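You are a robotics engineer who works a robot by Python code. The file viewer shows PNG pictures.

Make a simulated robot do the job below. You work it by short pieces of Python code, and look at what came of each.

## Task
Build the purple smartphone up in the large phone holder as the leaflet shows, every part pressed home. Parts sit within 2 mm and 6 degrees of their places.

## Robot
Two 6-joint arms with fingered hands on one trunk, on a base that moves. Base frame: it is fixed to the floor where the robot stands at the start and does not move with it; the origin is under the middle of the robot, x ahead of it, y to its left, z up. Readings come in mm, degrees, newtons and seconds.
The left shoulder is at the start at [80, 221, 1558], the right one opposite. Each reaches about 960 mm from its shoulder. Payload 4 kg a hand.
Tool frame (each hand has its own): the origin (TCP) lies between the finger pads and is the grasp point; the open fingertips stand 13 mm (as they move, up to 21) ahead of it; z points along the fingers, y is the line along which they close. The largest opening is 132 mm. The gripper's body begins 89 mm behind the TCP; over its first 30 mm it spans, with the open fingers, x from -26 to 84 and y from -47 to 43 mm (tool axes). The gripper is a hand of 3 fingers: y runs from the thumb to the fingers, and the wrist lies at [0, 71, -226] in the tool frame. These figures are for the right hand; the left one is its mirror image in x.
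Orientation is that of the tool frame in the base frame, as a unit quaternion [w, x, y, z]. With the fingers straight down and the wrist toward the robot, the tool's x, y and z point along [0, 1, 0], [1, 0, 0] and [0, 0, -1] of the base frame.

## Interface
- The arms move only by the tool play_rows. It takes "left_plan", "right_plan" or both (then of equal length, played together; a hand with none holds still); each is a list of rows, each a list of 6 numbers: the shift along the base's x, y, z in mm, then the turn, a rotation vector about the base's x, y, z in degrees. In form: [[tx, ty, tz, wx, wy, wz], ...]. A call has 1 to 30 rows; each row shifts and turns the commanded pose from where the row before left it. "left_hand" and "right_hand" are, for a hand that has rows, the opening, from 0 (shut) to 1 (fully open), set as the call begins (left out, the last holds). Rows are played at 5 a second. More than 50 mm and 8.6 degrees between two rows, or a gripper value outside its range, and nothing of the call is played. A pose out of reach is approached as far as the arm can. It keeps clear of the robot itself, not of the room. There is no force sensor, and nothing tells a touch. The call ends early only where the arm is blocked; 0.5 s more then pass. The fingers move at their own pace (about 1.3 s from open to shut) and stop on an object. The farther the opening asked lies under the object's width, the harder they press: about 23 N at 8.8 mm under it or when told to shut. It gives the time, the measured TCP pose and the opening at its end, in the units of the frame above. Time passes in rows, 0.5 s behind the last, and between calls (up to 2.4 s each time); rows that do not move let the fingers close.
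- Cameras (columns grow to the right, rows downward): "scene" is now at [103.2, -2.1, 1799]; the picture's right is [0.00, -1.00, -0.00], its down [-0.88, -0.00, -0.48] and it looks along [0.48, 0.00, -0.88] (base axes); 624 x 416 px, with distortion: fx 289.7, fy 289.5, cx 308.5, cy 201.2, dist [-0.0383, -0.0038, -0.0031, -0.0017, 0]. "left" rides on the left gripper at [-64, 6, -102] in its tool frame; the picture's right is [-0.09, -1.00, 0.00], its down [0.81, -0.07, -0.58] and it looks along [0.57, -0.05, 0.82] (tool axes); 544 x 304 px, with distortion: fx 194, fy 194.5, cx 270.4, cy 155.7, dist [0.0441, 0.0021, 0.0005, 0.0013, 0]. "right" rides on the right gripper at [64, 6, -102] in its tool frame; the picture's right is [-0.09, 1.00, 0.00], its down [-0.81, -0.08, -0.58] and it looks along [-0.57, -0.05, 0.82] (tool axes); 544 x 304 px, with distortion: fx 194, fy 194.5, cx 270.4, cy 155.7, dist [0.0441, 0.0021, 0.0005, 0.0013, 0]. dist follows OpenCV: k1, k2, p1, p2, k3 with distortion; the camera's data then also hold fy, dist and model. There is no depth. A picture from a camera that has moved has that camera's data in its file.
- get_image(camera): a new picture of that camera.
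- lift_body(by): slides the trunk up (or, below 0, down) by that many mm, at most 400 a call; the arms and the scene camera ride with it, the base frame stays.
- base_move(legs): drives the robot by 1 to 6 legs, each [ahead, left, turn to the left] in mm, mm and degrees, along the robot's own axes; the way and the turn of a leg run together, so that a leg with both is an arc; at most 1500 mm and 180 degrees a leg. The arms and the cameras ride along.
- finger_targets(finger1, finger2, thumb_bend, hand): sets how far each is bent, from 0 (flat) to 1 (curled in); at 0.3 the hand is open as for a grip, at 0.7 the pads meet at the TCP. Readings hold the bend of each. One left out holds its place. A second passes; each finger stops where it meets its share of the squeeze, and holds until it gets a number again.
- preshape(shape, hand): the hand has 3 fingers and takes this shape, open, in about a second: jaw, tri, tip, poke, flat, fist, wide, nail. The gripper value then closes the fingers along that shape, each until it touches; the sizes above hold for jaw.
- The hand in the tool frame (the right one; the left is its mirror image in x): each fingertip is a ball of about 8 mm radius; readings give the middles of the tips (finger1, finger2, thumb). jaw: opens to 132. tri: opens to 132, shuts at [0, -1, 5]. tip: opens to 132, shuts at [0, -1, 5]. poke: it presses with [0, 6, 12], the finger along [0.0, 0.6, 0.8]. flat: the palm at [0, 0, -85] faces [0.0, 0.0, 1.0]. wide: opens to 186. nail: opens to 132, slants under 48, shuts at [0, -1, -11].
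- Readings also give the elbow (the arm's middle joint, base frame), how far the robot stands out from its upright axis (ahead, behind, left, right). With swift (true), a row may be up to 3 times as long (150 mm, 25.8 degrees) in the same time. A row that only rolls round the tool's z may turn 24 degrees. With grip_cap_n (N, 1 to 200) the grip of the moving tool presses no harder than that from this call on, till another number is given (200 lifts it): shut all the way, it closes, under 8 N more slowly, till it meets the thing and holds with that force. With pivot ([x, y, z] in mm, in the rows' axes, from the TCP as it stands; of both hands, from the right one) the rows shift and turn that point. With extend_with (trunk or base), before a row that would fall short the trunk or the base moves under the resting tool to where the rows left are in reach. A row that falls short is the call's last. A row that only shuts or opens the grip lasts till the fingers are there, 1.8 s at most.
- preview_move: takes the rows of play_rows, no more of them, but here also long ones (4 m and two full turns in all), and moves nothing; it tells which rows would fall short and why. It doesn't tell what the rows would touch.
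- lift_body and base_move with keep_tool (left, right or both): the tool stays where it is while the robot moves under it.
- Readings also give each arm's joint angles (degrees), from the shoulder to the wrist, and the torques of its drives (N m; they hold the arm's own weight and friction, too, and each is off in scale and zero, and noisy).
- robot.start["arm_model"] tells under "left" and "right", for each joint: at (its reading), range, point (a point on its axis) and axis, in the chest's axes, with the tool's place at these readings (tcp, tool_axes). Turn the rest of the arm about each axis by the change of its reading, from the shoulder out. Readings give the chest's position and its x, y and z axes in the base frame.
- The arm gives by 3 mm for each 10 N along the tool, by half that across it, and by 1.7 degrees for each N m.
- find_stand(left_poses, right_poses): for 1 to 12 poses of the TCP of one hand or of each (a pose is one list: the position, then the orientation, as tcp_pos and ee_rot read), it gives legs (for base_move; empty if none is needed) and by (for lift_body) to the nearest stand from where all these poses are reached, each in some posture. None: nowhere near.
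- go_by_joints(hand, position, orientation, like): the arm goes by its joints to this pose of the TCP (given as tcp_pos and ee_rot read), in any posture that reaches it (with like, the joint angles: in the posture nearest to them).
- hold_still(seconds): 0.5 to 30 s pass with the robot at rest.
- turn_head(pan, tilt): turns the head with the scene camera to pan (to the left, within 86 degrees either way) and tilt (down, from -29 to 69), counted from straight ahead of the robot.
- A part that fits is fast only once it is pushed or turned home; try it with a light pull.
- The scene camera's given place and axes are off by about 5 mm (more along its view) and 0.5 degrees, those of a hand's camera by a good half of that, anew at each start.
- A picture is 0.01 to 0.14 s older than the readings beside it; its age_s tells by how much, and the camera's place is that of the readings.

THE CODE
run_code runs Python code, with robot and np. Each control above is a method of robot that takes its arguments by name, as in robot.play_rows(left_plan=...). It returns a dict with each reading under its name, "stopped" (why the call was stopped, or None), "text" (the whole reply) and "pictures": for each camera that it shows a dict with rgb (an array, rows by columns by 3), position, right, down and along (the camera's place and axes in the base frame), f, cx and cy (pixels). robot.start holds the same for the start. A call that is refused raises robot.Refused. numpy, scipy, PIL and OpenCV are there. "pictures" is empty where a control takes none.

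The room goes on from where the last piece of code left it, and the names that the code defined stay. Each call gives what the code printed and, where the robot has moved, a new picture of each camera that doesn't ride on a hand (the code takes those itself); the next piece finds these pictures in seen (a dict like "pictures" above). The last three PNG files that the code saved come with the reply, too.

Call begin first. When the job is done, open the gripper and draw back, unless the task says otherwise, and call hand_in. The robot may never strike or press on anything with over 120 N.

Request:
begin()

```text
The code runs in /workdir/runs/start0.
time: 0.0
left_tcp_pos: [599.2, 220.5, 941.3]
left_ee_rot: [0.001, 0.707, 0.707, 0.0]
left_finger_gap: 132.1
left_shape: jaw
left_bend: [0.3, 0.3, 0.3]
left_fingertips: [[-12.2, 74.8, 4.7], [11.5, 74.3, 4.2], [-0.1, -75.0, 4.5]]
left_joint angles: [0.0, 38.8, 0.0, 37.3, 0.0, -115.8, -0.1]
left_joint torques: [0.29, 13.97, -0.13, 7.31, 0.03, -0.63, 0.12]
left_elbow: [343.7, 220.5, 1288.1]
right_tcp_pos: [428.9, -643.2, 941.1]
right_ee_rot: [-0.001, 0.707, 0.707, -0.001]
right_finger_gap: 131.7
right_shape: jaw
right_bend: [0.3, 0.3, 0.3]
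right_fingertips: [[12.6, 73.6, 5.0], [-11.8, 74.4, 5.7], [-0.4, -75.1, 3.8]]
right_joint angles: [45.3, 41.1, 0.0, 32.7, -27.8, -102.7, -44.4]
right_joint torques: [-0.8, 23.51, 0.54, 6.69, -0.43, -0.57, -0.04]
right_elbow: [273.6, -419.7, 1300.7]
trunk travel left (down, up): [-811.0, 29.0]
robot x, y, heading: [2.5, -0.3, 0.2]
stands out: [725.0, 290.0, 291.0, 699.0]
chest position: [6.2, -1.6, 1557.1]
chest axes: [[1.0, 0.0, -0.0031], [0.0, 1.0, 0.0012], [0.0031, -0.0012, 1.0]]
head pan, tilt: [0.1, 61.2]
at 0 s; pictures: scene
```

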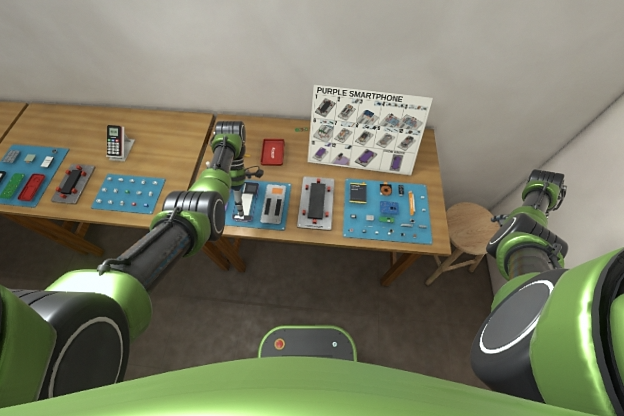

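```python
import numpy as np, cv2
from PIL import Image
print(robot.start.keys())
print(robot.start['arm_model'])
def sv(p,name,s=2,crop=None):
    im=p['rgb'] if isinstance(p,dict) else p
    if crop is not None:
        x0,y0,x1,y1=crop; im=im[y0:y1,x0:x1]
    im=cv2.resize(np.ascontiguousarray(im),None,fx=s,fy=s,interpolation=cv2.INTER_CUBIC)
    Image.fromarray(im).save(name)
def gi(c):
    r=robot.get_image(camera=c)
    return r['pictures'][c]
p=gi('scene'); print({k:v for k,v in p.items() if k!='rgb'})
sv(p,'a.png',5,(200,70,460,260))
pl=gi('left'); sv(pl,'l.png',2)
pr=gi('right'); sv(pr,'r.png',2)
print({k:v for k,v in pl.items() if k!='rgb'})
```

```text
dict_keys(['stopped', 'text', 'time', 'left_tcp_pos', 'left_ee_rot', 'left_finger_gap', 'left_shape', 'left_bend', 'left_fingertips', 'left_joint angles', 'left_joint torques', 'left_elbow', 'right_tcp_pos', 'right_ee_rot', 'right_finger_gap', 'right_shape', 'right_bend', 'right_fingertips', 'right_joint angles', 'right_joint torques', 'right_elbow', 'trunk travel left (down, up)', 'robot x, y, heading', 'stands out', 'chest position', 'chest axes', 'head pan, tilt', 'pictures', 'arm_model'])
{'left': {'at': [0.03, 38.75, 0.0, 37.27, -0.01, -115.79, -0.07], 'range': [[-107.0, 107.0], [-66.0, 124.0], [0.0, 0.0], [2.0, 147.0], [-164.0, 164.0], [-115.0, 115.0], [-172.0, 172.0]], 'point': [[74.8, 222.8, 103.7], [75.1, 222.7, 0.1], [145.8, 222.6, -87.4], [340.3, 222.5, -267.7], [437.5, 222.4, -330.7], [663.4, 222.5, -386.1], [618.8, 222.4, -440.1]], 'axis': [[-0.0031, 0.0012, 1.0], [0.0004, -1.0, 0.0012], [0.0, 0.0, 0.0], [0.0004, -1.0, 0.0012], [-0.9712, -0.0001, 0.2384], [0.0004, -1.0, 0.001], [0.6372, 0.0011, 0.7707]], 'slides': [False, False, False, False, False, False, False], 'tcp': [594.3, 222.1, -612.3], 'tool_axes':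 [[0.0005, 1.0, -0.0018], [1.0, -0.0005, 0.0073], [0.0073, -0.0018, -1.0]]}, 'right': {'at': [45.31, 41.12, 0.0, 32.7, -27.84, -102.67, -44.4], 'range': [[-107.0, 107.0], [-66.0, 124.0], [0.0, 0.0], [2.0, 147.0], [-164.0, 164.0], [-115.0, 115.0], [-172.0, 172.0]], 'point': [[74.8, -218.9, 104.2], [75.1, -219.0, 0.6], [127.4, -271.7, -83.9], [269.5, -414.9, -256.1], [336.2, -482.2, -322.7], [493.4, -641.0, -386.9], [448.7, -641.1, -440.7]], 'axis': [[0.0031, -0.0012, -1.0], [-0.7109, -0.7033, -0.0014], [0.0, 0.0, 0.0], [-0.7109, -0.7033, -0.0014], [0.6763, -0.683, -0.2758], [-0.5385, -0.7139, 0.4477], [-0.6387, -0.0007, -0.7694]], 'slides': [False, False, False, False, False, False, False], 'tcp': [423.9, -641.3, -612.9], 'tool_axes': [[0.0001, 1.0, -0.0011], [1.0, -0.0001, 0.0053], [0.0053, -0.0011, -1.0]]}}
{'position': array([ 103.2,   -2.1, 1799. ]), 'right': array([ 0.0017, -1.    , -0.0012]), 'down': array([-0.8782, -0.0009, -0.4783]), 'along': array([ 0.4783,  0.0019, -0.8782]), 'f': 289.7, 'cx': 308.5, 'cy': 201.2, 'fy': 289.5, 'dist': array([-0.0383, -0.0038, -0.0031, -0.0017,  0.    ]), 'model': 'radial', 'age_s': 0.08}
{'position': array([ 605.7,  155.8, 1044.7]), 'right': array([-0.9958, -0.0914, -0.    ]), 'down': array([-0.0747,  0.8142,  0.5758]), 'along': array([-0.0526,  0.5734, -0.8176]), 'f': 194.0, 'cx': 270.4, 'cy': 155.7, 'fy': 194.5, 'dist': array([0.0441, 0.0021, 0.0005, 0.0013, 0.    ]), 'model': 'radial', 'age_s': 0.08}
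at 0 s; pictures: a.png, l.png, r.png
```

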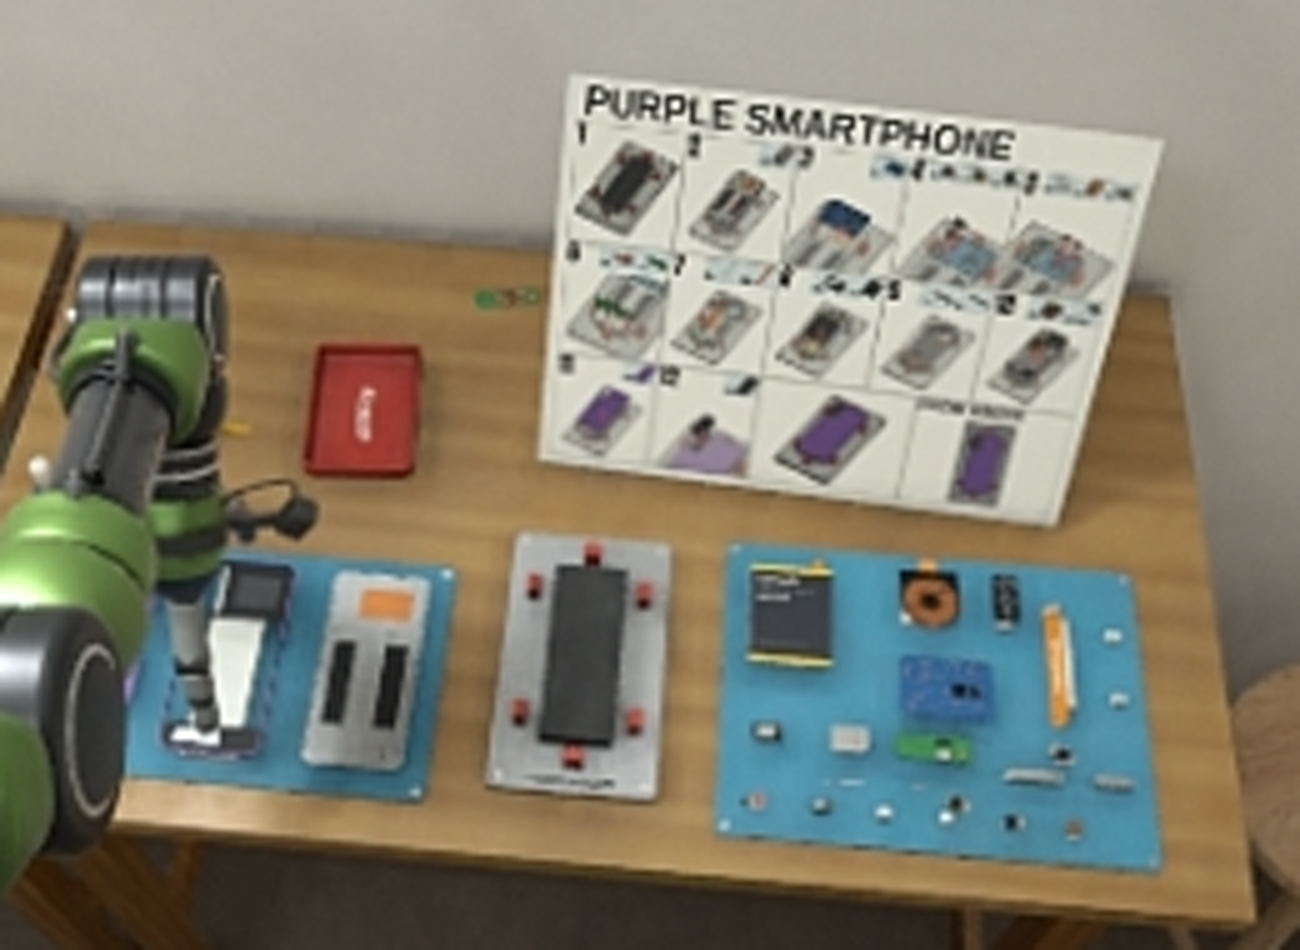

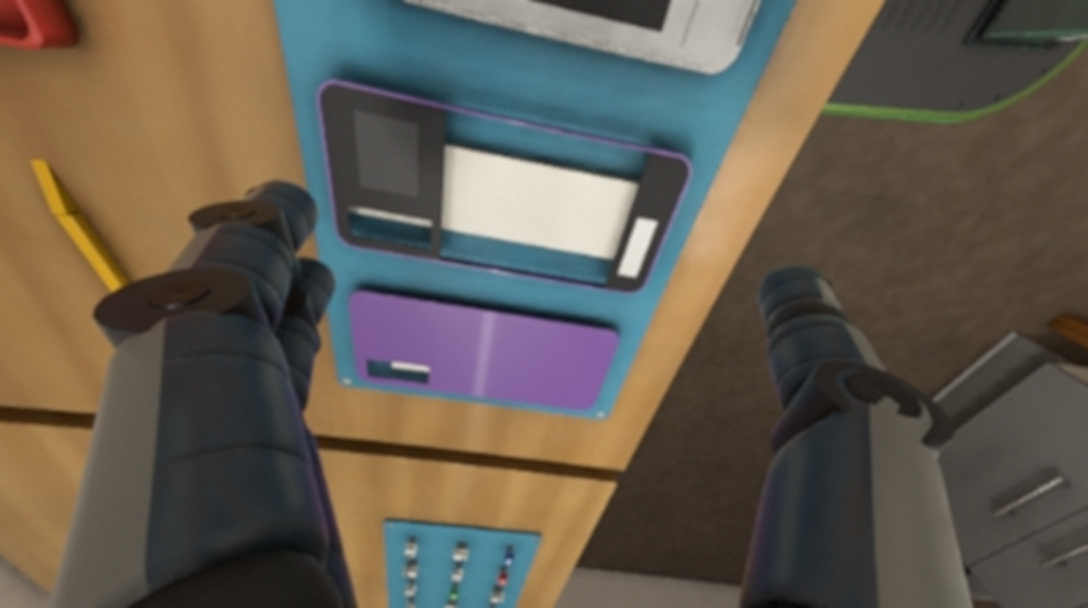

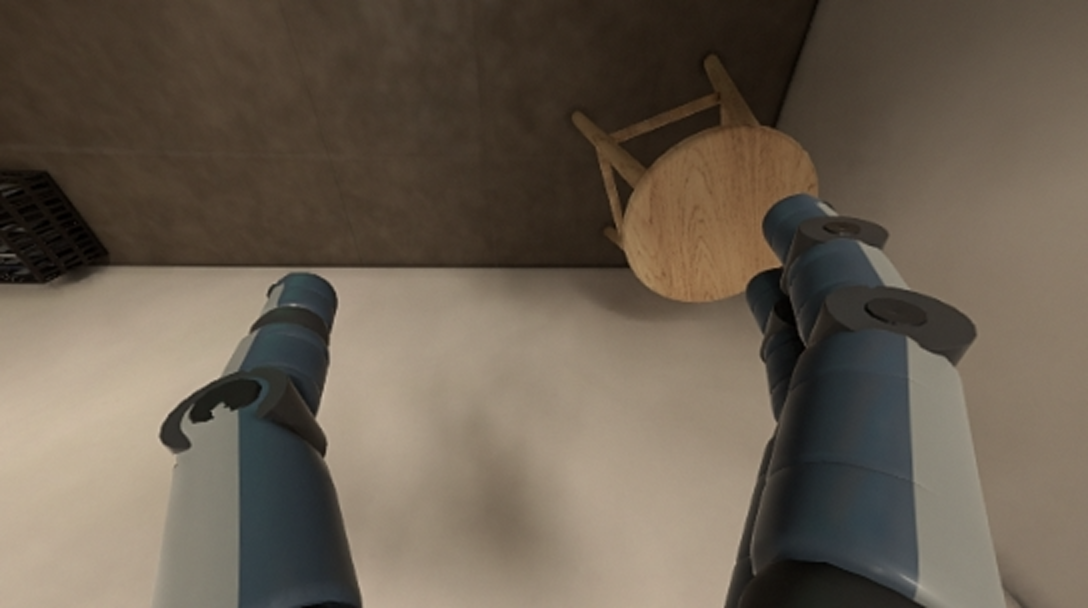

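```python
from scipy.spatial.transform import Rotation as Rot
def K(p): return np.array([[p['f'],0,p['cx']],[0,p['fy'],p['cy']],[0,0,1.]])
def Rc(p): return np.array([p['right'],p['down'],p['along']],float)
def ray(p,u,v):
    n=cv2.undistortPointsIter(np.array([[[u,v]]],float),K(p),np.array(p['dist'],float),None,None,(3,50,1e-9))[0,0]
    d=Rc(p).T@np.array([n[0],n[1],1]); return np.array(p['position'],float),d/np.linalg.norm(d)
def onz(p,u,v,z):
    o,d=ray(p,u,v); return o+d*(z-o[2])/d[2]
def proj(p,X):
    X=np.atleast_2d(np.array(X,float)); c=(X-p['position'])@Rc(p).T
    x=c[:,0]/c[:,2]; y=c[:,1]/c[:,2]; k1,k2,p1,p2,k3=p['dist']; r2=x*x+y*y
    f=1+k1*r2+k2*r2*r2
    xd=x*f+2*p1*x*y+p2*(r2+2*x*x); yd=y*f+p1*(r2+2*y*y)+2*p2*x*y
    o=np.stack([p['f']*xd+p['cx'],p['fy']*yd+p['cy']],1); o[c[:,2]<=0]=-1e4
    return o
def tri(obs):
    A=np.zeros((3,3));b=np.zeros(3);R=[]
    for p,u,v in obs:
        o,d=ray(p,u,v); M=np.eye(3)-np.outer(d,d);A+=M;b+=M@o;R.append((o,M))
    X=np.linalg.solve(A,b); return X,[round(float(np.linalg.norm(M@(X-o))),2) for o,M in R]
print(tri([(p,200+290/5,70+567/5),(pl,330/2,85/2)]))
print(tri([(p,200+262/5,70+757/5),(pl,687/2,163/2)]))
for z in (800,):
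  for n,(u,v) in dict(holder=(583,655),matTL=(735,548),matTR=(1125,580),matBL=(724,825),matBR=(1153,862),leafBL=(540,460),leafBR=(1058,523),tBR=(1253,920),tTR=(1170,295)).items():
    print(n,onz(p,200+u/5,70+v/5,z))
print(robot.start['text'])
```

```text
(array([671.37337468, 181.08330965, 895.54804462]), [4.85, 4.85])
(array([533.81919683, 199.22296118, 856.38260725]), [1.03, 1.03])
holder [648.21756169 -31.75925144 800.        ]
matTL [ 748.16956491 -157.50364385  800.        ]
matTR [ 717.59394516 -474.36453579  800.        ]
matBL [ 504.85216492 -134.51178599  800.        ]
matBR [ 474.42168382 -449.44756881  800.        ]
leafBL [836.53607849   2.46393691 800.        ]
leafBR [ 773.14260371 -428.53627966  800.        ]
tBR [ 429.34982468 -514.36412813  800.        ]
tTR [1024.42428489 -576.0770558   800.        ]
time: 0.0
left_tcp_pos: [599.2, 220.5, 941.3]
left_ee_rot: [0.001, 0.707, 0.707, 0.0]
left_finger_gap: 132.1
left_shape: jaw
left_bend: [0.3, 0.3, 0.3]
left_fingertips: [[-12.2, 74.8, 4.7], [11.5, 74.3, 4.2], [-0.1, -75.0, 4.5]]
left_joint angles: [0.0, 38.8, 0.0, 37.3, 0.0, -115.8, -0.1]
left_joint torques: [0.29, 13.97, -0.13, 7.31, 0.03, -0.63, 0.12]
left_elbow: [343.7, 220.5, 1288.1]
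right_tcp_pos: [428.9, -643.2, 941.1]
right_ee_rot: [-0.001, 0.707, 0.707, -0.001]
right_finger_gap: 131.7
right_shape: jaw
right_bend: [0.3, 0.3, 0.3]
right_fingertips: [[12.6, 73.6, 5.0], [-11.8, 74.4, 5.7], [-0.4, -75.1, 3.8]]
right_joint angles: [45.3, 41.1, 0.0, 32.7, -27.8, -102.7, -44.4]
right_joint torques: [-0.8, 23.51, 0.54, 6.69, -0.43, -0.57, -0.04]
right_elbow: [273.6, -419.7, 1300.7]
trunk travel left (down, up): [-811.0, 29.0]
robot x, y, heading: [2.5, -0.3, 0.2]
stands out: [725.0, 290.0, 291.0, 699.0]
chest position: [6.2, -1.6, 1557.1]
chest axes: [[1.0, 0.0, -0.0031], [0.0, 1.0, 0.0012], [0.0031, -0.0012, 1.0]]
head pan, tilt: [0.1, 61.2]
at 0 s; pictures: none, as the robot has not moved
```

```python
S=dict(robot.start)
def upd(r):
    global S
    for k,v in r.items():
        if k not in('pictures',): S[k]=v
    if r.get('stopped'): print('STOPPED:',r['stopped'])
    return r
def q2R(q): return Rot.from_quat([q[1],q[2],q[3],q[0]])
def R2q(R):
    q=R.as_quat(); return [float(q[3]),float(q[0]),float(q[1]),float(q[2])]
def pose(h): return np.array(S[h+'_tcp_pos'],float),q2R(S[h+'_ee_rot'])
R0=Rot.from_matrix(np.array([[0,1,0],[1,0,0],[0,0,-1.]]).T)
def Rz(a): return Rot.from_rotvec([0,0,np.radians(a)])
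def Ry(a): return Rot.from_rotvec([0,np.radians(a),0])
def Rx(a): return Rot.from_rotvec([np.radians(a),0,0])
def down(yaw): return Rz(yaw)*R0
def rows_to(h,P=None,R=None,step=40,astep=8):
    p0,r0=pose(h)
    d=np.zeros(3) if P is None else np.array(P,float)-p0
    w=np.zeros(3) if R is None else np.degrees((R*r0.inv()).as_rotvec())
    n=int(max(1,np.ceil(np.linalg.norm(d)/step),np.ceil(np.linalg.norm(w)/astep)))
    return [[float(x) for x in np.r_[d/n,w/n]]]*n
def play(h,rows,g=None,**kw):
    r=None
    for i in range(0,len(rows),30):
        a={h+'_plan':rows[i:i+30]}
        if g is not None: a[h+'_hand']=float(g)
        r=upd(robot.play_rows(**a,**kw))
        if r.get('stopped'): break
    return r
def goto(h,P=None,R=None,g=None,step=40,astep=8,**kw):
    return play(h,rows_to(h,P,R,step,astep),g,**kw)
def prev(h,P=None,R=None):
    rows=rows_to(h,P,R,60,15)
    print(robot.preview_move(**{h+'_plan':rows})['text'])
def st(h):
    p,r=pose(h); e=np.degrees((r*R0.inv()).as_rotvec())
    print(h,'t',S['time'],p.round(1),'rv',e.round(1),'gap',S[h+'_finger_gap'],'J',S[h+'_joint angles'],'chestz',S['chest position'][2])
r=goto('left',[599,220,1050]); st('left'); print(r['text']); print(r['pictures'].keys())
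pl2=gi('left'); sv(pl2,'l.png',2)
```

```text
left t 1.0 [600.4 219.8 944.3] rv [0.1 0.1 0. ] gap 132.1 J [0.0, 39.0, 0.0, 37.0, -0.1, -115.8, 0.0] chestz 1557.1
time: 1.0
left_tcp_pos: [600.4, 219.8, 944.3]
left_ee_rot: [-0.001, 0.707, 0.707, 0.0]
left_finger_gap: 132.1
left_shape: jaw
left_bend: [0.3, 0.3, 0.3]
left_fingertips: [[-12.2, 74.8, 4.7], [11.5, 74.3, 4.2], [-0.1, -75.0, 4.5]]
left_joint angles: [0.0, 39.0, 0.0, 37.0, -0.1, -115.8, 0.0]
left_joint torques: [0.39, 13.69, -0.31, 7.53, 0.03, -0.65, 0.12]
left_elbow: [344.0, 218.4, 1290.3]
left hand out of reach, approached as far as the arm can: row 1 (row 1: joint 5 at its end (1 is at the shoulder); short by 36.0 mm and 0.0 degrees)
right_tcp_pos: [428.8, -643.2, 941.4]
right_ee_rot: [-0.001, 0.707, 0.707, -0.001]
right_finger_gap: 131.7
right_shape: jaw
right_bend: [0.3, 0.3, 0.3]
right_fingertips: [[12.6, 73.6, 5.0], [-11.8, 74.4, 5.7], [-0.4, -75.1, 3.8]]
right_joint angles: [45.3, 41.2, 0.0, 32.6, -27.8, -102.7, -44.4]
right_joint torques: [-1.05, 22.49, -0.04, 7.05, -0.42, -0.71, 0.0]
right_elbow: [275.9, -417.6, 1297.1]
left joints allow a turn about the tool's z of: [170.0, -170.0]
trunk travel left (down, up): [-811.0, 29.0]
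robot x, y, heading: [2.5, -0.3, 0.2]
stands out: [726.0, 290.0, 291.0, 699.0]
chest position: [6.2, -1.6, 1557.1]
chest axes: [[1.0, 0.0, -0.0031], [0.0, 1.0, 0.0012], [0.0031, -0.0012, 1.0]]
head pan, tilt: [0.1, 61.2]
dict_keys([])
at 1 s; pictures: scene, l.png
```

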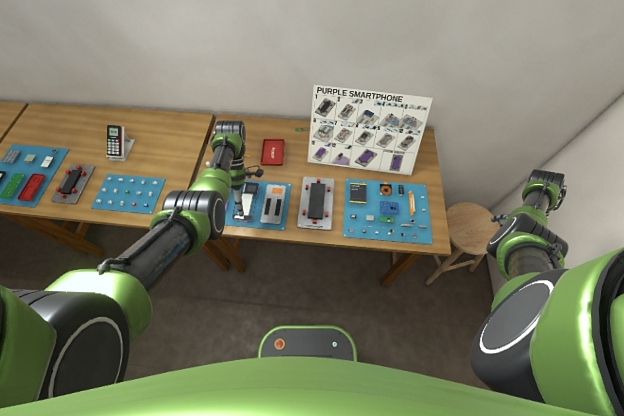

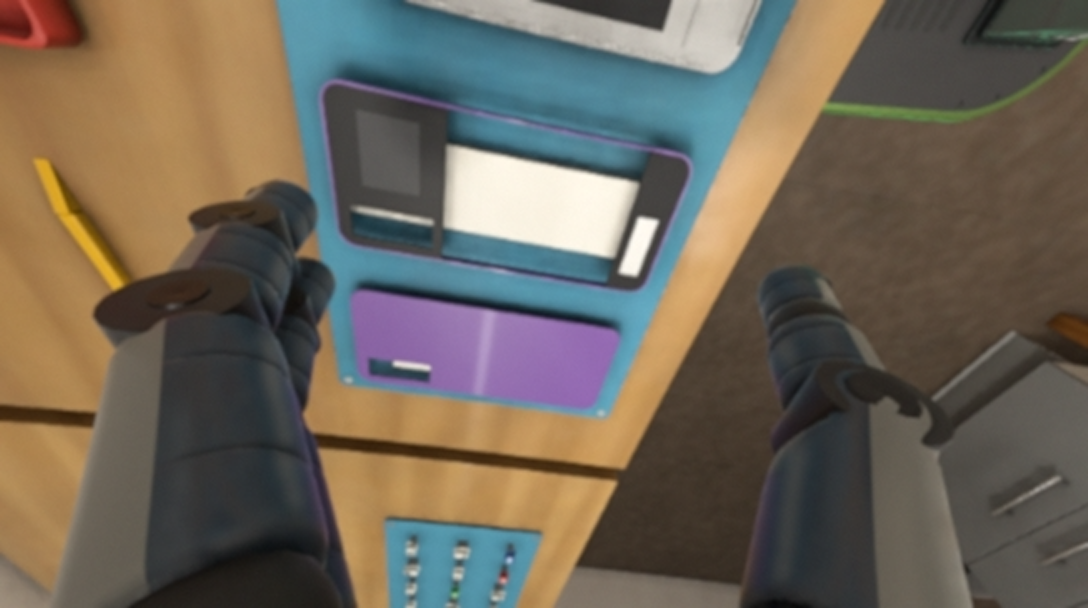

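```python
from scipy.optimize import least_squares
AM=robot.start['arm_model']
def fk(h,q,full=False):
    m=AM[h]; Rm=np.eye(3); t=np.zeros(3); pts=[]
    for i in range(7):
        a=np.array(m['axis'][i],float); pt=np.array(m['point'][i],float)
        pts.append(Rm@pt+t)
        if np.linalg.norm(a)<.5: continue
        Ri=Rot.from_rotvec(a/np.linalg.norm(a)*np.radians(q[i]-m['at'][i])).as_matrix()
        t=Rm@(pt-Ri@pt)+t; Rm=Rm@Ri
    C=np.array(S['chest axes'],float).T; c=np.array(S['chest position'],float)
    P=C@(Rm@np.array(m['tcp'])+t)+c; Rt=C@Rm@np.array(m['tool_axes']).T
    if full: return P,Rt,[C@x+c for x in pts]
    return P,Rt
IDX=[0,1,3,4,5,6]
def ik(h,P,R,q0=None,dz=0):
    m=AM[h]; rg=np.array(m['range'],float)[IDX]
    q0=np.array(S[h+'_joint angles'] if q0 is None else q0,float)
    P=np.array(P,float)-[0,0,dz]; Rm=R.as_matrix()
    def f(x):
        q=np.zeros(7); q[IDX]=x; p,r=fk(h,q)
        return np.r_[p-P,200*Rot.from_matrix(r@Rm.T).as_rotvec()]
    s=least_squares(f,np.clip(q0[IDX],rg[:,0]+.01,rg[:,1]-.01),bounds=(rg[:,0],rg[:,1]),max_nfev=60)
    q=np.zeros(7); q[IDX]=s.x
    return q,float(np.linalg.norm(s.fun))
for h in('left','right'):
    print(fk(h,S[h+'_joint angles']))
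for h,P in (('right',[600,-300,900]),('right',[600,-30,900]),('left',[600,-30,900])):
  for dz in (0,-150):
    print(h,P,dz)
    for sg in(1,-1):
        q=np.array([0,38,0,37,0,-110,0.])
        for yaw in range(0,181*sg,30*sg):
            q,e=ik(h,P,down(yaw),q,dz); print('  ',yaw,q.round(0),round(e,1))
```

```text
(array([599.61163838, 221.44563544, 944.30459712]), array([[ 4.58632371e-04,  1.00002471e+00,  3.67700700e-03],
       [ 1.00000091e+00, -4.81762589e-04,  1.70607154e-03],
       [ 1.70409594e-03,  3.67529355e-03, -1.00002557e+00]]))
(array([ 428.4616952 , -642.07048719,  942.40005816]), array([[ 3.51496955e-04,  1.00001668e+00,  2.05702514e-03],
       [ 1.00000066e+00, -3.63313174e-04,  1.10043026e-03],
       [ 1.10062304e-03,  2.05652079e-03, -1.00001745e+00]]))
right [600, -300, 900] 0
   0 [  8.  48.   0.  12.  -5. -98.  -7.] 9.2
   30 [  4.  48.   0.  12. -21. -94. -29.] 2.2
   60 [  2.  51.   0.   2. -35. -80. -47.] 10.8
   90 [  0.  50.   0.   2. -46. -68. -67.] 31.0
   120 [  1.  50.   0.   2. -50. -52. -89.] 52.8
   150 [   4.   49.    0.    2.  -36.  -33. -127.] 70.0
   180 [   6.   49.    0.    2.  -12.  -25. -172.] 79.9
   0 [  8.  48.   0.  12.  -5. -98.  -7.] 9.2
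   -30 [ 11.  48.   0.  12.  12. -97.  16.] 7.3
   -60 [ 14.  41.   0.  25.  28. -96.  41.] 0.0
   -90 [ 16.  30.   0.  45.  38. -89.  68.] 0.0
   -120 [ 16.  22.   0.  58.  41. -74.  94.] 0.0
   -150 [ 14.  16.   0.  67.  32. -56. 124.] 0.0
   -180 [ 10.  13.   0.  71.   9. -45. 166.] 0.0
right [600, -300, 900] -150
   0 [   8.   64.    0.    2.   -5. -114.   -8.] 38.9
   30 [   4.   64.    0.    2.  -22. -110.  -34.] 46.7
   60 [   2.   63.    0.    2.  -35. -100.  -57.] 63.0
   90 [  0.  62.   0.   2. -42. -88. -80.] 85.0
   120 [   1.   62.    0.    2.  -40.  -73. -107.] 108.4
   150 [   4.   63.    0.    2.  -23.  -58. -144.] 126.3
   180 [   5.   63.    0.    2.  -10.  -53. -172.] 137.2
   0 [   8.   64.    0.    2.   -5. -114.   -8.] 38.9
   -30 [  11.   64.    0.    2.   13. -113.   19.] 41.0
   -60 [  14.   63.    0.    2.   28. -106.   44.] 52.6
   -90 [ 17.  63.   0.   2.  39. -95.  67.] 71.7
   -120 [ 17.  62.   0.   2.  42. -82.  91.] 94.9
   -150 [ 16.  63.   0.   2.  35. -66. 120.] 117.0
   -180 [ 11.  63.   0.   2.  10. -54. 164.] 130.0
right [600, -30, 900] 0
   0 [-18.  49.   0.  12.  11. -95.  15.] 22.8
   30 [-21.  49.   0.  12.  -6. -96.  -8.] 24.4
   60 [-24.  48.   0.  12. -22. -91. -30.] 17.0
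   90 [-27.  48.   0.  12. -35. -82. -51.] 1.8
   120 [-28.  51.   0.   2. -46. -64. -67.] 16.5
   150 [-27.  50.   0.   2. -50. -48. -90.] 37.9
   180 [ -24.   50.    0.    2.  -36.  -30. -128.] 54.1
   0 [-18.  49.   0.  12.  11. -95.  15.] 22.8
   -30 [-15.  48.   0.  12.  27. -88.  37.] 12.5
   -60 [-13.  52.   0.   2.  40. -73.  54.] 2.8
   -90 [-13.  51.   0.   2.  49. -59.  74.] 24.0
   -120 [-14.  50.   0.   2.  49. -42. 100.] 44.5
   -150 [-18.  50.   0.   2.  21. -25. 152.] 57.0
   -180 [-15.  49.   0.   2.  19. -20. 172.] 80.4
right [600, -30, 900] -150
   0 [ -18.   65.    0.    2.   12. -110.   18.] 24.4
   30 [ -21.   65.    0.    2.   -6. -111.   -9.] 22.7
   60 [ -24.   64.    0.    2.  -23. -107.  -34.] 30.9
   90 [-27.  64.   0.   2. -35. -97. -58.] 47.6
   120 [-28.  63.   0.   2. -42. -84. -81.] 69.8
   150 [ -27.   63.    0.    2.  -40.  -69. -107.] 92.9
   180 [ -24.   64.    0.    2.  -22.  -54. -145.] 110.2
   0 [ -18.   65.    0.    2.   12. -110.   18.] 24.4
   -30 [ -15.   64.    0.    2.   28. -104.   43.] 35.8
   -60 [-13.  64.   0.   2.  38. -93.  66.] 54.8
   -90 [-12.  63.   0.   2.  42. -79.  89.] 77.9
   -120 [-14.  63.   0.   2.  36. -64. 119.] 100.0
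   -150 [-18.  64.   0.   2.  12. -51. 162.] 113.2
   -180 [-14.  63.   0.   2.  15. -49. 172.] 136.1
left [600, -30, 900] 0
   0 [-23.  49.   0.  12.  15. -92.  20.] 34.7
   30 [-21.  49.   0.  12.  30. -84.  41.] 22.8
   60 [-19.  48.   0.  12.  41. -73.  62.] 4.6
   90 [-19.  51.   0.   2.  50. -54.  78.] 14.7
   120 [-21.  51.   0.   2.  48. -36. 106.] 33.9
   150 [-25.  51.   0.   2.  10. -21. 167.] 43.5
   180 [-20.  49.   0.   2.  23. -16. 172.] 80.8
   0 [-23.  49.   0.  12.  15. -92.  20.] 34.7
   -30 [-26.  50.   0.  12.  -2. -94.  -3.] 38.0
   -60 [-29.  49.   0.  12. -19. -90. -26.] 32.2
   -90 [-32.  48.   0.  12. -33. -82. -47.] 18.3
   -120 [-33.  51.   0.   4. -45. -66. -64.] 0.0
   -150 [-32.  51.   0.   2. -51. -49. -85.] 20.5
   -180 [ -30.   51.    0.    2.  -43.  -31. -117.] 37.8
left [600, -30, 900] -150
   0 [ -23.   58.    0.   17.   16. -115.   25.] 13.3
   30 [ -20.   65.    0.    2.   30. -100.   47.] 25.0
   60 [-19.  64.   0.   2.  40. -88.  70.] 45.2
   90 [-18.  64.   0.   2.  42. -74.  94.] 68.6
   120 [-20.  64.   0.   2.  33. -58. 125.] 89.4
   150 [-25.  64.   0.   2.   5. -48. 172.] 99.8
   180 [-19.  63.   0.   2.  18. -45. 172.] 134.2
   0 [ -23.   58.    0.   17.   16. -115.   25.] 13.3
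   -30 [ -26.   66.    0.    2.   -3. -109.   -4.] 8.2
   -60 [ -29.   65.    0.    2.  -20. -106.  -29.] 14.7
   -90 [-32.  65.   0.   2. -33. -97. -53.] 30.0
   -120 [-33.  64.   0.   2. -41. -84. -76.] 51.6
   -150 [ -33.   64.    0.    2.  -41.  -69. -101.] 74.9
   -180 [ -30.   64.    0.    2.  -27.  -54. -136.] 93.7
at 1 s; pictures: none, as the robot has not moved
```

```python
def ik(h,P,R,q0=None,dz=0,dx=0,dy=0):
    m=AM[h]; rg=np.array(m['range'],float)[IDX]; rg[2,0]=14
    q0=np.array(S[h+'_joint angles'] if q0 is None else q0,float)
    P=np.array(P,float)-[dx,dy,dz]; Rm=R.as_matrix()
    def f(x):
        q=np.zeros(7); q[IDX]=x; p,r=fk(h,q)
        return np.r_[p-P,200*Rot.from_matrix(r@Rm.T).as_rotvec()]
    x0=np.clip(q0[IDX],rg[:,0]+.01,rg[:,1]-.01); x0[2]=max(x0[2],30)
    s=least_squares(f,x0,bounds=(rg[:,0],rg[:,1]),max_nfev=40)
    q=np.zeros(7); q[IDX]=s.x
    return q,float(np.linalg.norm(s.fun))
for h,P in (('right',[600,-300,860]),('right',[600,-30,860]),('left',[600,-30,860])):
  for dz,dx in ((0,0),(-100,0),(0,100),(-100,100)):
    print(h,P,dz,dx); out=[]
    for sg in(-1,1):
        q=np.array([0,38,0,37,0,-110,0.])
        for yaw in range(0,181*sg,45*sg):
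            q,e=ik(h,P,down(yaw),q,dz,dx); out.append((yaw,q[IDX].round(0).astype(int).tolist(),round(e)))
    for o in sorted(out): print('   ',o)
```

```text
right [600, -300, 860] 0 0
    (-180, [10, 15, 61, 11, -37, 164], 0)
    (-135, [15, 21, 52, 41, -58, 102], 0)
    (-90, [16, 37, 24, 39, -78, 60], 0)
    (-45, [13, 44, 14, 20, -89, 26], 20)
    (0, [8, 44, 14, -5, -93, -6], 26)
    (0, [8, 44, 14, -5, -93, -6], 26)
    (45, [3, 43, 14, -29, -84, -38], 13)
    (90, [1, 29, 39, -42, -73, -76], 0)
    (135, [4, 18, 57, -35, -48, -121], 0)
    (180, [5, 14, 61, -11, -35, -172], 36)
right [600, -300, 860] -100 0
    (-180, [10, 11, 83, 8, -55, 168], 0)
    (-135, [15, 17, 76, 36, -74, 115], 0)
    (-90, [16, 26, 61, 39, -98, 76], 0)
    (-45, [13, 36, 45, 22, -115, 35], 0)
    (0, [8, 43, 31, -5, -115, -8], 7)
    (0, [8, 43, 31, -5, -115, -8], 7)
    (45, [3, 33, 51, -31, -110, -52], 0)
    (90, [1, 22, 68, -40, -89, -91], 0)
    (135, [4, 14, 80, -28, -64, -133], 0)
    (180, [4, 10, 83, -9, -53, -172], 44)
right [600, -300, 860] 0 100
    (-180, [13, -2, 82, 12, -42, 161], 0)
    (-135, [19, 4, 76, 40, -66, 103], 0)
    (-90, [20, 13, 64, 37, -92, 67], 0)
    (-45, [15, 21, 52, 20, -108, 30], 0)
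    (0, [9, 23, 49, -6, -112, -9], 0)
    (0, [9, 23, 49, -6, -112, -9], 0)
    (45, [4, 18, 57, -30, -102, -48], 0)
    (90, [1, 8, 70, -41, -80, -83], 0)
    (135, [5, 0, 80, -32, -52, -126], 0)
    (180, [5, -3, 82, -12, -38, -172], 40)
right [600, -300, 860] -100 100
    (-180, [13, -4, 101, 10, -58, 165], 0)
    (-135, [19, 1, 95, 36, -79, 114], 0)
    (-90, [20, 10, 85, 39, -106, 78], 0)
    (-45, [14, 12, 79, 23, -115, 39], 44)
    (0, [9, 47, 14, -6, -115, -9], 66)
    (0, [9, 47, 14, -6, -115, -9], 66)
    (45, [4, 12, 81, -33, -115, -59], 12)
    (90, [1, 6, 90, -40, -94, -95], 0)
    (135, [5, -2, 99, -27, -67, -136], 0)
    (180, [4, -5, 101, -10, -55, -172], 48)
right [600, -30, 860] 0 0
    (-180, [-14, 21, 49, 17, -29, 172], 66)
    (-135, [-17, 22, 51, 28, -40, 135], 0)
    (-90, [-13, 34, 31, 45, -63, 82], 0)
    (-45, [-14, 44, 14, 34, -78, 46], 22)
    (0, [-18, 45, 14, 11, -89, 15], 39)
    (0, [-18, 45, 14, 11, -89, 15], 39)
    (45, [-23, 45, 14, -14, -89, -18], 38)
    (90, [-26, 44, 14, -36, -77, -49], 19)
    (135, [-27, 32, 35, -45, -61, -87], 0)
    (180, [-23, 21, 52, -24, -38, -142], 0)
right [600, -30, 860] -100 0
    (-180, [-14, 14, 77, 13, -49, 172], 79)
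    (-135, [-17, 17, 75, 21, -58, 146], 0)
    (-90, [-13, 25, 64, 39, -81, 99], 0)
    (-45, [-14, 37, 44, 34, -102, 60], 0)
    (0, [-18, 52, 14, 12, -104, 17], 1)
    (0, [-18, 52, 14, 12, -104, 17], 1)
    (45, [-23, 52, 15, -14, -104, -21], 0)
    (90, [-27, 35, 46, -36, -100, -64], 0)
    (135, [-27, 24, 65, -39, -78, -103], 0)
    (180, [-23, 17, 76, -18, -56, -152], 0)
right [600, -30, 860] 0 100
    (-180, [-15, 2, 75, 18, -33, 172], 77)
    (-135, [-21, 4, 75, 22, -44, 145], 0)
    (-90, [-16, 11, 66, 41, -70, 94], 0)
    (-45, [-17, 22, 51, 35, -94, 57], 0)
    (0, [-21, 31, 36, 14, -104, 20], 0)
    (0, [-21, 31, 36, 14, -104, 20], 0)
    (45, [-27, 32, 35, -12, -105, -17], 0)
    (90, [-32, 23, 50, -33, -95, -54], 0)
    (135, [-33, 12, 65, -41, -73, -91], 0)
    (180, [-29, 5, 75, -25, -46, -139], 0)
right [600, -30, 860] -100 100
    (-180, [-14, -2, 96, 15, -50, 172], 89)
    (-135, [-21, 2, 95, 18, -60, 152], 0)
    (-90, [-16, 8, 87, 38, -84, 106], 0)
    (-45, [-17, 17, 75, 37, -110, 69], 0)
    (0, [-22, 22, 64, 17, -115, 28], 45)
    (0, [-22, 22, 64, 17, -115, 28], 45)
    (45, [-26, 23, 61, -14, -115, -23], 49)
    (90, [-32, 18, 74, -36, -112, -66], 0)
    (135, [-33, 9, 86, -39, -86, -102], 0)
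    (180, [-29, 2, 94, -21, -62, -147], 0)
left [600, -30, 860] 0 0
    (-180, [-29, 28, 42, -31, -37, -131], 0)
    (-135, [-33, 43, 14, -48, -57, -75], 7)
    (-90, [-31, 45, 14, -34, -77, -45], 36)
    (-45, [-28, 46, 14, -11, -88, -14], 53)
    (0, [-23, 46, 14, 15, -87, 19], 51)
    (0, [-23, 46, 14, 15, -87, 19], 51)
    (45, [-20, 44, 14, 36, -74, 49], 32)
    (90, [-19, 43, 14, 49, -53, 79], 2)
    (135, [-23, 27, 43, 25, -35, 142], 0)
    (180, [-20, 39, 14, 23, -14, 172], 72)
left [600, -30, 860] -100 0
    (-180, [-29, 21, 69, -22, -56, -144], 0)
    (-135, [-33, 30, 56, -40, -79, -97], 0)
    (-90, [-32, 46, 27, -33, -96, -55], 0)
    (-45, [-28, 53, 14, -11, -102, -16], 15)
    (0, [-23, 53, 14, 15, -101, 21], 13)
    (0, [-23, 53, 14, 15, -101, 21], 13)
    (45, [-19, 42, 34, 36, -95, 61], 0)
    (90, [-19, 28, 58, 39, -75, 103], 0)
    (135, [-23, 21, 70, 17, -54, 153], 0)
    (180, [-18, 18, 70, 16, -45, 172], 95)
left [600, -30, 860] 0 100
    (-180, [-36, 10, 68, -30, -48, -130], 0)
    (-135, [-39, 19, 56, -42, -74, -84], 0)
    (-90, [-38, 32, 34, -31, -93, -46], 0)
    (-45, [-33, 43, 14, -8, -95, -10], 6)
    (0, [-27, 43, 14, 17, -93, 22], 2)
    (0, [-27, 43, 14, 17, -93, 22], 2)
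    (45, [-23, 27, 43, 37, -88, 61], 0)
    (90, [-23, 15, 61, 41, -64, 99], 0)
    (135, [-29, 8, 70, 16, -41, 155], 0)
    (180, [-21, 6, 68, 22, -29, 172], 95)
left [600, -30, 860] -100 100
    (-180, [-36, 7, 88, -25, -64, -139], 0)
    (-135, [-39, 15, 78, -40, -89, -96], 0)
    (-90, [-38, 24, 65, -33, -112, -59], 0)
    (-45, [-33, 43, 28, -9, -115, -13], 30)
    (0, [-28, 32, 50, 20, -115, 32], 26)
    (0, [-28, 32, 50, 20, -115, 32], 26)
    (45, [-23, 21, 70, 38, -104, 73], 0)
    (90, [-23, 11, 83, 37, -79, 111], 0)
    (135, [-29, 6, 90, 12, -58, 161], 0)
    (180, [-20, 1, 91, 18, -47, 172], 109)
at 1 s; pictures: none, as the robot has not moved
```

```python
prev('right',[450,-560,1000],down(90))
r=goto('right',[450,-560,1000],down(90)); st('right')
prev('right',[560,-290,1020],down(90))
r=goto('right',[560,-290,1020],down(90)); st('right')
a1=gi('right'); sv(a1,'r.png',2)
```

```text
every row is in reach
right fingertips at the last pose, as now bent (base frame): [[437.0, -485.0, 997.0], [461.0, -485.0, 997.0], [449.0, -634.0, 997.0]]
right t 4.8 [ 449.4 -557.9 1001. ] rv [ 0.4  0.  89.9] gap 131.7 J [36.0, 11.3, 0.0, 90.2, -32.0, -77.5, -125.6] chestz 1558.0
every row is in reach
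right fingertips at the last pose, as now bent (base frame): [[548.0, -217.0, 1015.0], [572.0, -217.0, 1015.0], [561.0, -366.0, 1017.0]]
right t 7.6 [ 560.1 -290.2 1020.2] rv [ 0.4  0.  89.9] gap 131.7 J [0.0, 15.2, 0.0, 88.2, -40.6, -100.2, -98.5] chestz 1558.3
at 8 s; pictures: scene, r.png
```

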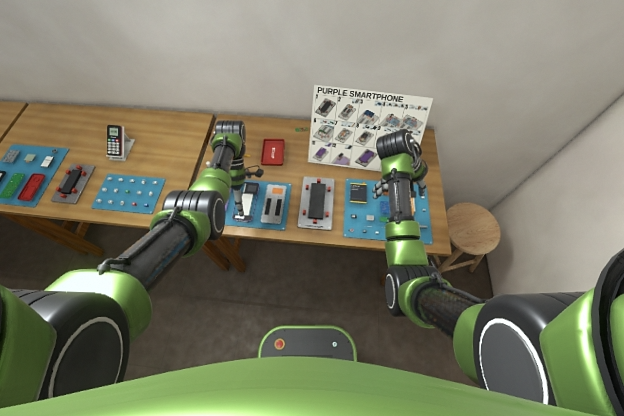

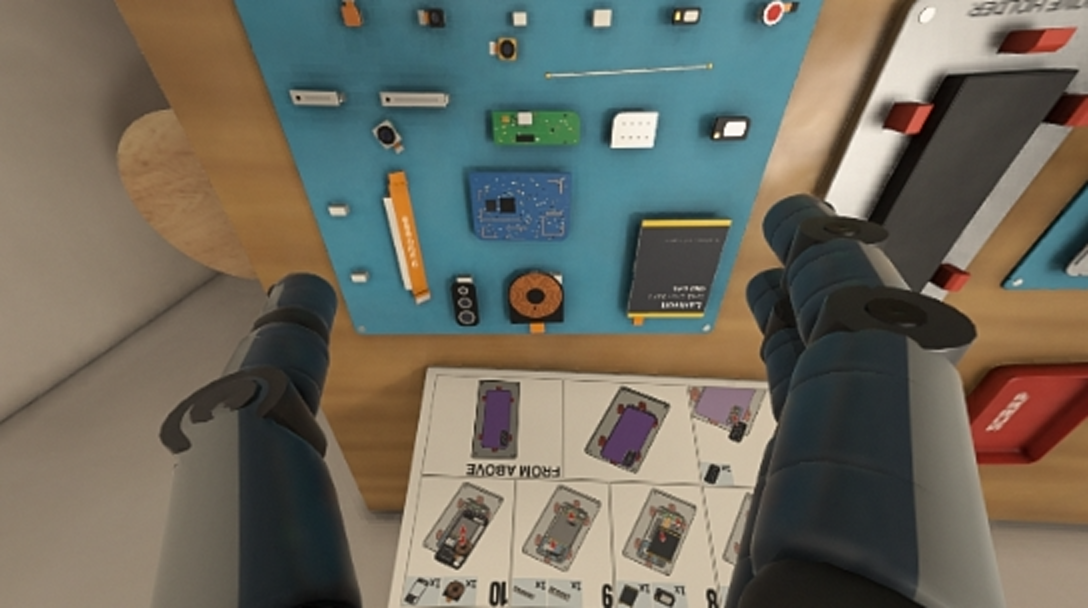

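```python
r=goto('right',[560,-180,1020],down(90)); st('right')
a2=gi('right'); sv(a2,'r.png',2)
```

```text
right t 8.8 [ 560.6 -181.9 1020.3] rv [-0.7  0.2 90. ] gap 131.7 J [-13.3, 17.0, 0.0, 85.4, -41.7, -107.6, -87.7] chestz 1558.4
at 9 s; pictures: scene, r.png
```

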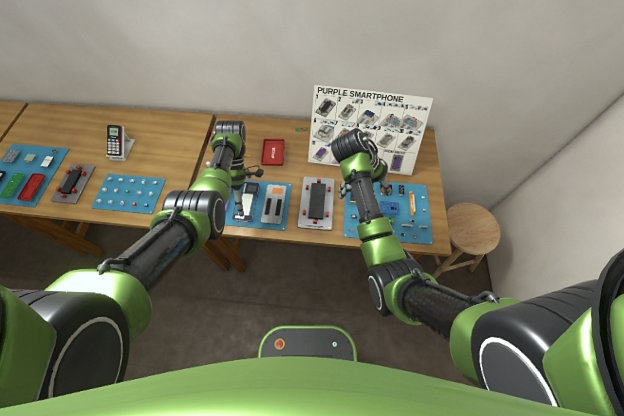

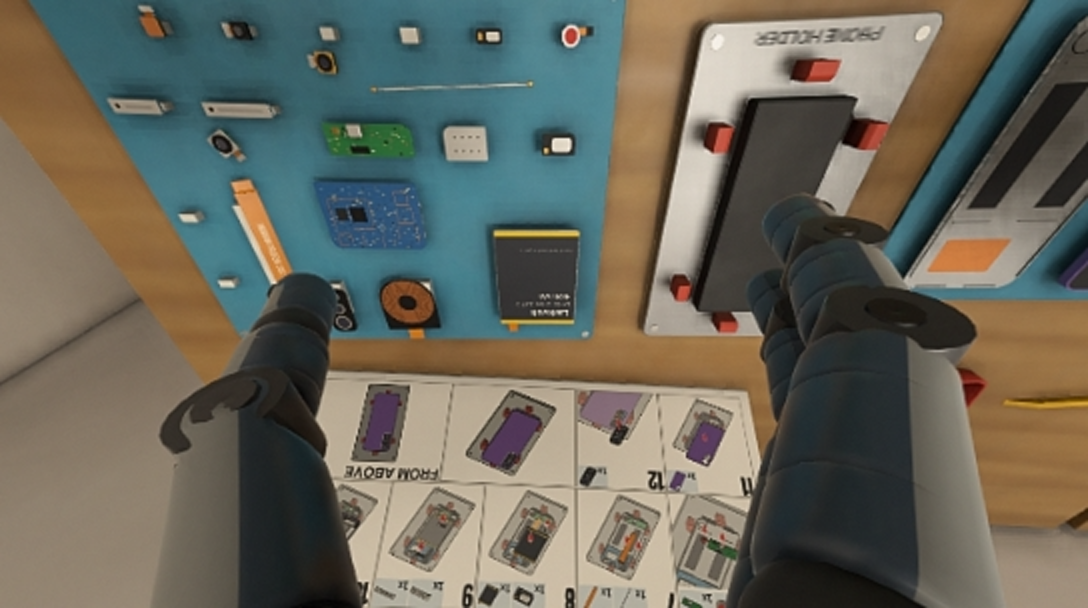

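```python
def T2(pa,ua,pb,ub,s=2): 
    return tri([(pa,(ua[0]+.5)/s-.5,(ua[1]+.5)/s-.5),(pb,(ub[0]+.5)/s-.5,(ub[1]+.5)/s-.5)])
for n,ua,ub in [('matTL',(707,327),(585,333)),('holderscrew',(927,14),(716,41)),('cableend',(710,66),(531,84)),('cableend2',(548,76),(374,90)),('coil',(535,296),(407,302)),
  ('l1',(564,379),(453,384)),('l2',(561,480),(443,483)),('l3',(611,483),(488,486)),('l4',(686,386),(576,390)),('l5',(621,604),(476,606))]:
    print(n,T2(a1,ua,a2,ub))
```

```text
matTL (array([ 716.70805457, -158.94260307,  847.77814263]), [0.74, 0.74])
holderscrew (array([511.31300077, -81.5522557 , 853.30989514]), [0.7, 0.7])
cableend (array([ 521.25513419, -186.10135918,  844.20462486]), [0.64, 0.64])
cableend2 (array([ 515.97921333, -282.47653371,  845.23095494]), [0.74, 0.74])
coil (array([ 665.43916806, -305.61652339,  854.44995582]), [1.08, 1.08])
l1 (array([ 758.66053669, -287.64728274,  858.2676239 ]), [0.3, 0.3])
l2 (array([ 817.40648776, -297.35156747,  922.73724995]), [0.38, 0.38])
l3 (array([ 813.52637773, -254.4642927 ,  930.23854069]), [0.38, 0.38])
l4 (array([ 784.79777916, -170.396516  ,  851.80564494]), [0.62, 0.62])
l5 (array([ 841.98600356, -259.04259752, 1005.94482914]), [0.18, 0.18])
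at 9 s; pictures: none, as the robot has not moved
```

```python
p0=p
obs=[(p0,(0,0),(200+540/5,70+460/5)),(p0,(1,0),(200+1058/5,70+523/5)),(p0,(0,1),(200+571/5,70+75/5)),(p0,(1,1),(200+1163/5,70+141/5)),
 (a1,(1,0),(427/2,368/2)),(a2,(0,0),(746/2,391/2))]
def leafX(x,a,b):
    o=x[:3]; yaw,tl,W,H=x[3:7]
    eu=np.array([np.sin(yaw),-np.cos(yaw),0]); fw=np.array([np.cos(yaw),np.sin(yaw),0]); ev=fw*np.sin(tl)+np.array([0,0,np.cos(tl)])
    return o+eu*a*W+ev*b*H,eu,ev
def f(x): return np.concatenate([proj(pp,leafX(x,*ab)[0])[0]-np.array(uv)+.4 for pp,ab,uv in obs]+[[(x[2]-848)*.3]])
s=least_squares(f,[800,0,848,-.15,.4,400,280]); LX=s.x; print(LX,np.degrees(LX[3:5]),s.fun.round(1))
for ab in((0,0),(1,0),(0,1),(1,1)): print(leafX(LX,*ab)[0])
```

```text
[ 8.06547263e+02  5.53104630e-01  8.44165510e+02 -1.44667122e-01
  6.17941660e-01  4.21841912e+02  2.91058370e+02] [-8.28881553 35.40544911] [ 0.8 -0.1  2.1 -0.1  1.2  0.4  0.4 -0.2  1.2  0.2  1.1 -0.  -1.2]
[8.06547263e+02 5.53104630e-01 8.44165510e+02]
[ 745.73325181 -416.88222534  844.16551012]
[ 973.4129716   -23.7567042  1081.39924171]
[ 912.59896041 -441.19203417 1081.39924171]
at 9 s; pictures: none, as the robot has not moved
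```

```python
prev('left',[520,300,960],down(-70))
goto('left',[520,300,960],down(-70)); st('left')
prev('left',[400,480,1120],down(-90))
goto('left',[400,480,1120],down(-90)); st('left')
r=upd(robot.base_move(legs=[[90,0,0]])); print(r['text'])
```

```text
left hand would fall short: row 1, 2, 3, 4, 5 (row 1: joint 5 at its end (1 is at the shoulder); short by 21.0 mm and 13.0 degrees; another posture of the arm reaches the last pose; with extend_with the robot looks for a place from which the rows are in reach)
left fingertips at the last pose, as now bent (base frame): [[534.0, 226.0, 956.0], [556.0, 234.0, 956.0], [494.0, 370.0, 957.0]]
left t 9.6 [599.6 223.2 943.1] rv [-0.1  0.1 -1.5] gap 132.1 J [0.0, 38.9, 0.0, 37.0, -1.1, -115.8, -1.7] chestz 1558.4
left hand would fall short: row 1, 2, 3, 4, 5, 6, 7 (row 1: joint 5 at its end (1 is at the shoulder); short by 52.0 mm and 12.0 degrees; another posture of the arm reaches the last pose; with extend_with the robot looks for a place from which the rows are in reach)
left fingertips at the last pose, as now bent (base frame): [[387.0, 406.0, 1116.0], [411.0, 406.0, 1116.0], [399.0, 555.0, 1117.0]]
left t 10.1 [599.5 223.2 943. ] rv [-0.1  0.1 -1.5] gap 132.1 J [0.0, 38.9, 0.0, 37.0, -1.1, -115.8, -1.6] chestz 1558.4
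time: 12.2
left_tcp_pos: [687.9, 222.6, 944.1]
left_ee_rot: [0.0, 0.716, 0.698, -0.001]
left_finger_gap: 132.1
left_shape: jaw
left_bend: [0.3, 0.3, 0.3]
left_fingertips: [[-12.2, 74.8, 4.7], [11.5, 74.3, 4.2], [-0.1, -75.0, 4.5]]
left_joint angles: [0.0, 38.8, 0.0, 37.3, -1.1, -115.9, -1.7]
left_joint torques: [0.15, 14.28, -0.01, 7.39, 0.04, -0.6, 0.16]
left_elbow: [434.5, 221.4, 1289.1]
right_tcp_pos: [649.1, -182.0, 1022.3]
right_ee_rot: [0.004, 0.0, 1.0, -0.003]
right_finger_gap: 131.7
right_shape: jaw
right_bend: [0.3, 0.3, 0.3]
right_fingertips: [[12.6, 73.6, 5.0], [-11.8, 74.4, 5.7], [-0.4, -75.1, 3.8]]
right_joint angles: [-13.2, 17.0, 0.0, 85.5, -41.5, -107.6, -87.8]
right_joint torques: [-0.43, 17.75, 0.54, 7.0, -0.41, -0.25, 0.03]
right_elbow: [310.3, -189.5, 1213.7]
trunk travel left (down, up): [-811.0, 29.0]
robot x, y, heading: [93.8, -3.8, -0.2]
stands out: [724.0, 290.0, 293.0, 307.0]
chest position: [92.2, 1.1, 1558.2]
chest axes: [[1.0, 0.0008, -0.0016], [-0.0008, 1.0, -0.0002], [0.0016, 0.0002, 1.0]]
head pan, tilt: [0.1, 61.3]
at 12 s; pictures: scene
```

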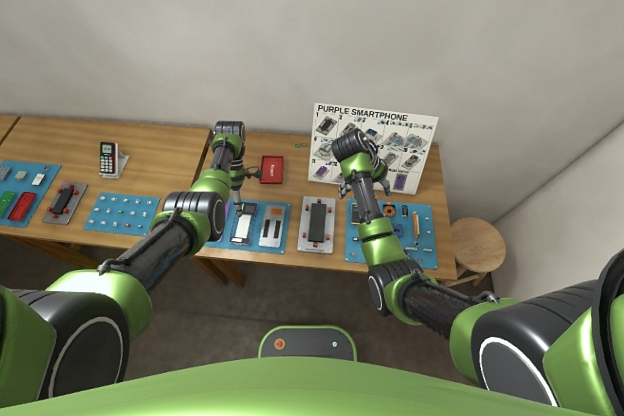

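```python
class Short(Exception): pass
def okrows(h,rows):
    t=robot.preview_move(**{h+'_plan':rows[:30]})['text']
    return 'every row is in reach' in t,t
def goto(h,P=None,R=None,g=None,step=40,astep=8,check=True,**kw):
    rows=rows_to(h,P,R,step,astep)
    if check:
        ok,t=okrows(h,rows_to(h,P,R,max(step,30),max(astep,8)))
        if not ok: raise Short(t)
    r=play(h,rows,g,**kw)
    if 'out of reach' in r['text']: print([l for l in r['text'].split('\n') if 'out of reach' in l])
    return r
try:
    goto('left',None,Ry(-15)*down(0)); st('left')
    goto('left',[660,260,960],Ry(-10)*down(-90)); st('left')
    goto('left',[450,480,1150],Ry(-10)*down(-90)); st('left')
except Short as e: print(e)
```

```text
left hand would fall short: row 1 (row 1: joint 5 at its end (1 is at the shoulder); short by 1.0 mm and 7.0 degrees; another posture of the arm reaches the last pose; with extend_with the robot looks for a place from which the rows are in reach)
left fingertips at the last pose, as now bent (base frame): [[760.0, 212.0, 958.0], [760.0, 236.0, 958.0], [616.0, 224.0, 921.0]]
at 12 s; pictures: scene
```

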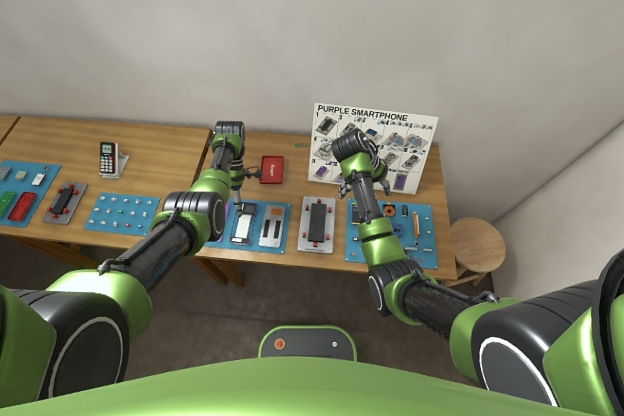

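```python
def jrows(h,q1,dq=4):
    q0=np.array(S[h+'_joint angles'],float); q1=np.array(q1,float)
    n=int(max(1,np.ceil(np.abs(q1-q0).max()/dq)))
    while True:
        Ps=[fk(h,q0+(q1-q0)*i/n) for i in range(n+1)]
        rows=[]
        for (pa,ra),(pb,rb) in zip(Ps[:-1],Ps[1:]):
            rows.append([float(x) for x in np.r_[pb-pa,np.degrees(Rot.from_matrix(rb@ra.T).as_rotvec())]])
        a=np.array(rows)
        if np.linalg.norm(a[:,:3],axis=1).max()<45 and np.linalg.norm(a[:,3:],axis=1).max()<8.3: break
        n+=1
    return rows,np.array([p for p,_ in Ps])
q=np.array(S['left_joint angles']); q[5]=-90
rows,Ps=jrows('left',q); print(Ps.round(0)); print(okrows('left',rows))
q2,e=ik('left',[480,480,1150],Ry(-10)*down(-90),[20,20,0,90,40,-90,100]); print(q2,e)
```

```text
[[686. 225. 946.]
 [700. 225. 942.]
 [715. 225. 939.]
 [730. 225. 936.]
 [746. 225. 935.]
 [761. 225. 935.]
 [776. 225. 936.]
 [791. 225. 938.]]
(True, 'every row is in reach\nleft fingertips at the last pose, as now bent (base frame): [[861.0, 209.0, 964.0], [862.0, 233.0, 964.0], [727.0, 226.0, 900.0]]')
[ 66.62430556 -23.93726103   0.         132.77871491  34.60101568
 -50.08105901 172.        ] 166.89438154496742
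at 12 s; pictures: scene
```

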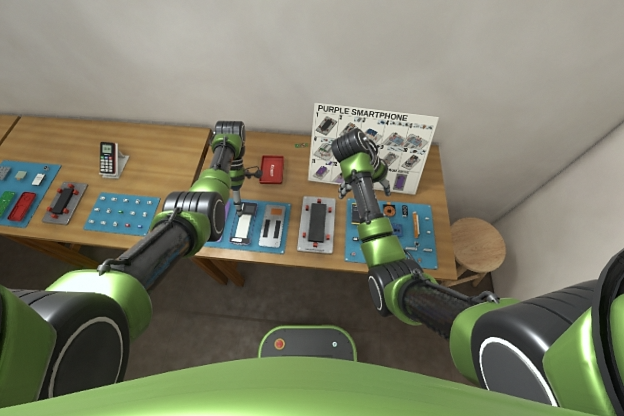

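```python
rows,Ps=jrows('left',[30,15,0,105,-30,-90,-60],6); print(Ps.round(0)); ok,t=okrows('left',rows); print(t)
if ok and Ps[:,2].min()>940:
    play('left',rows); st('left')
```

```text
[[ 686.  225.  946.]
 [ 705.  251.  952.]
 [ 722.  278.  961.]
 [ 735.  307.  973.]
 [ 744.  336.  988.]
 [ 749.  367. 1005.]
 [ 750.  397. 1024.]
 [ 747.  427. 1045.]
 [ 739.  456. 1067.]
 [ 728.  485. 1091.]
 [ 712.  512. 1116.]
 [ 692.  537. 1142.]
 [ 669.  560. 1169.]]
every row is in reach
left fingertips at the last pose, as now bent (base frame): [[718.0, 503.0, 1185.0], [725.0, 520.0, 1200.0], [625.0, 610.0, 1136.0]]
left t 15.9 [ 669.4  558.5 1166.1] rv [ 32.6 -37.7 -34.1] gap 132.1 J [30.1, 14.6, 0.0, 105.4, -30.0, -90.1, -59.8] chestz 1558.6
at 16 s; pictures: scene
```

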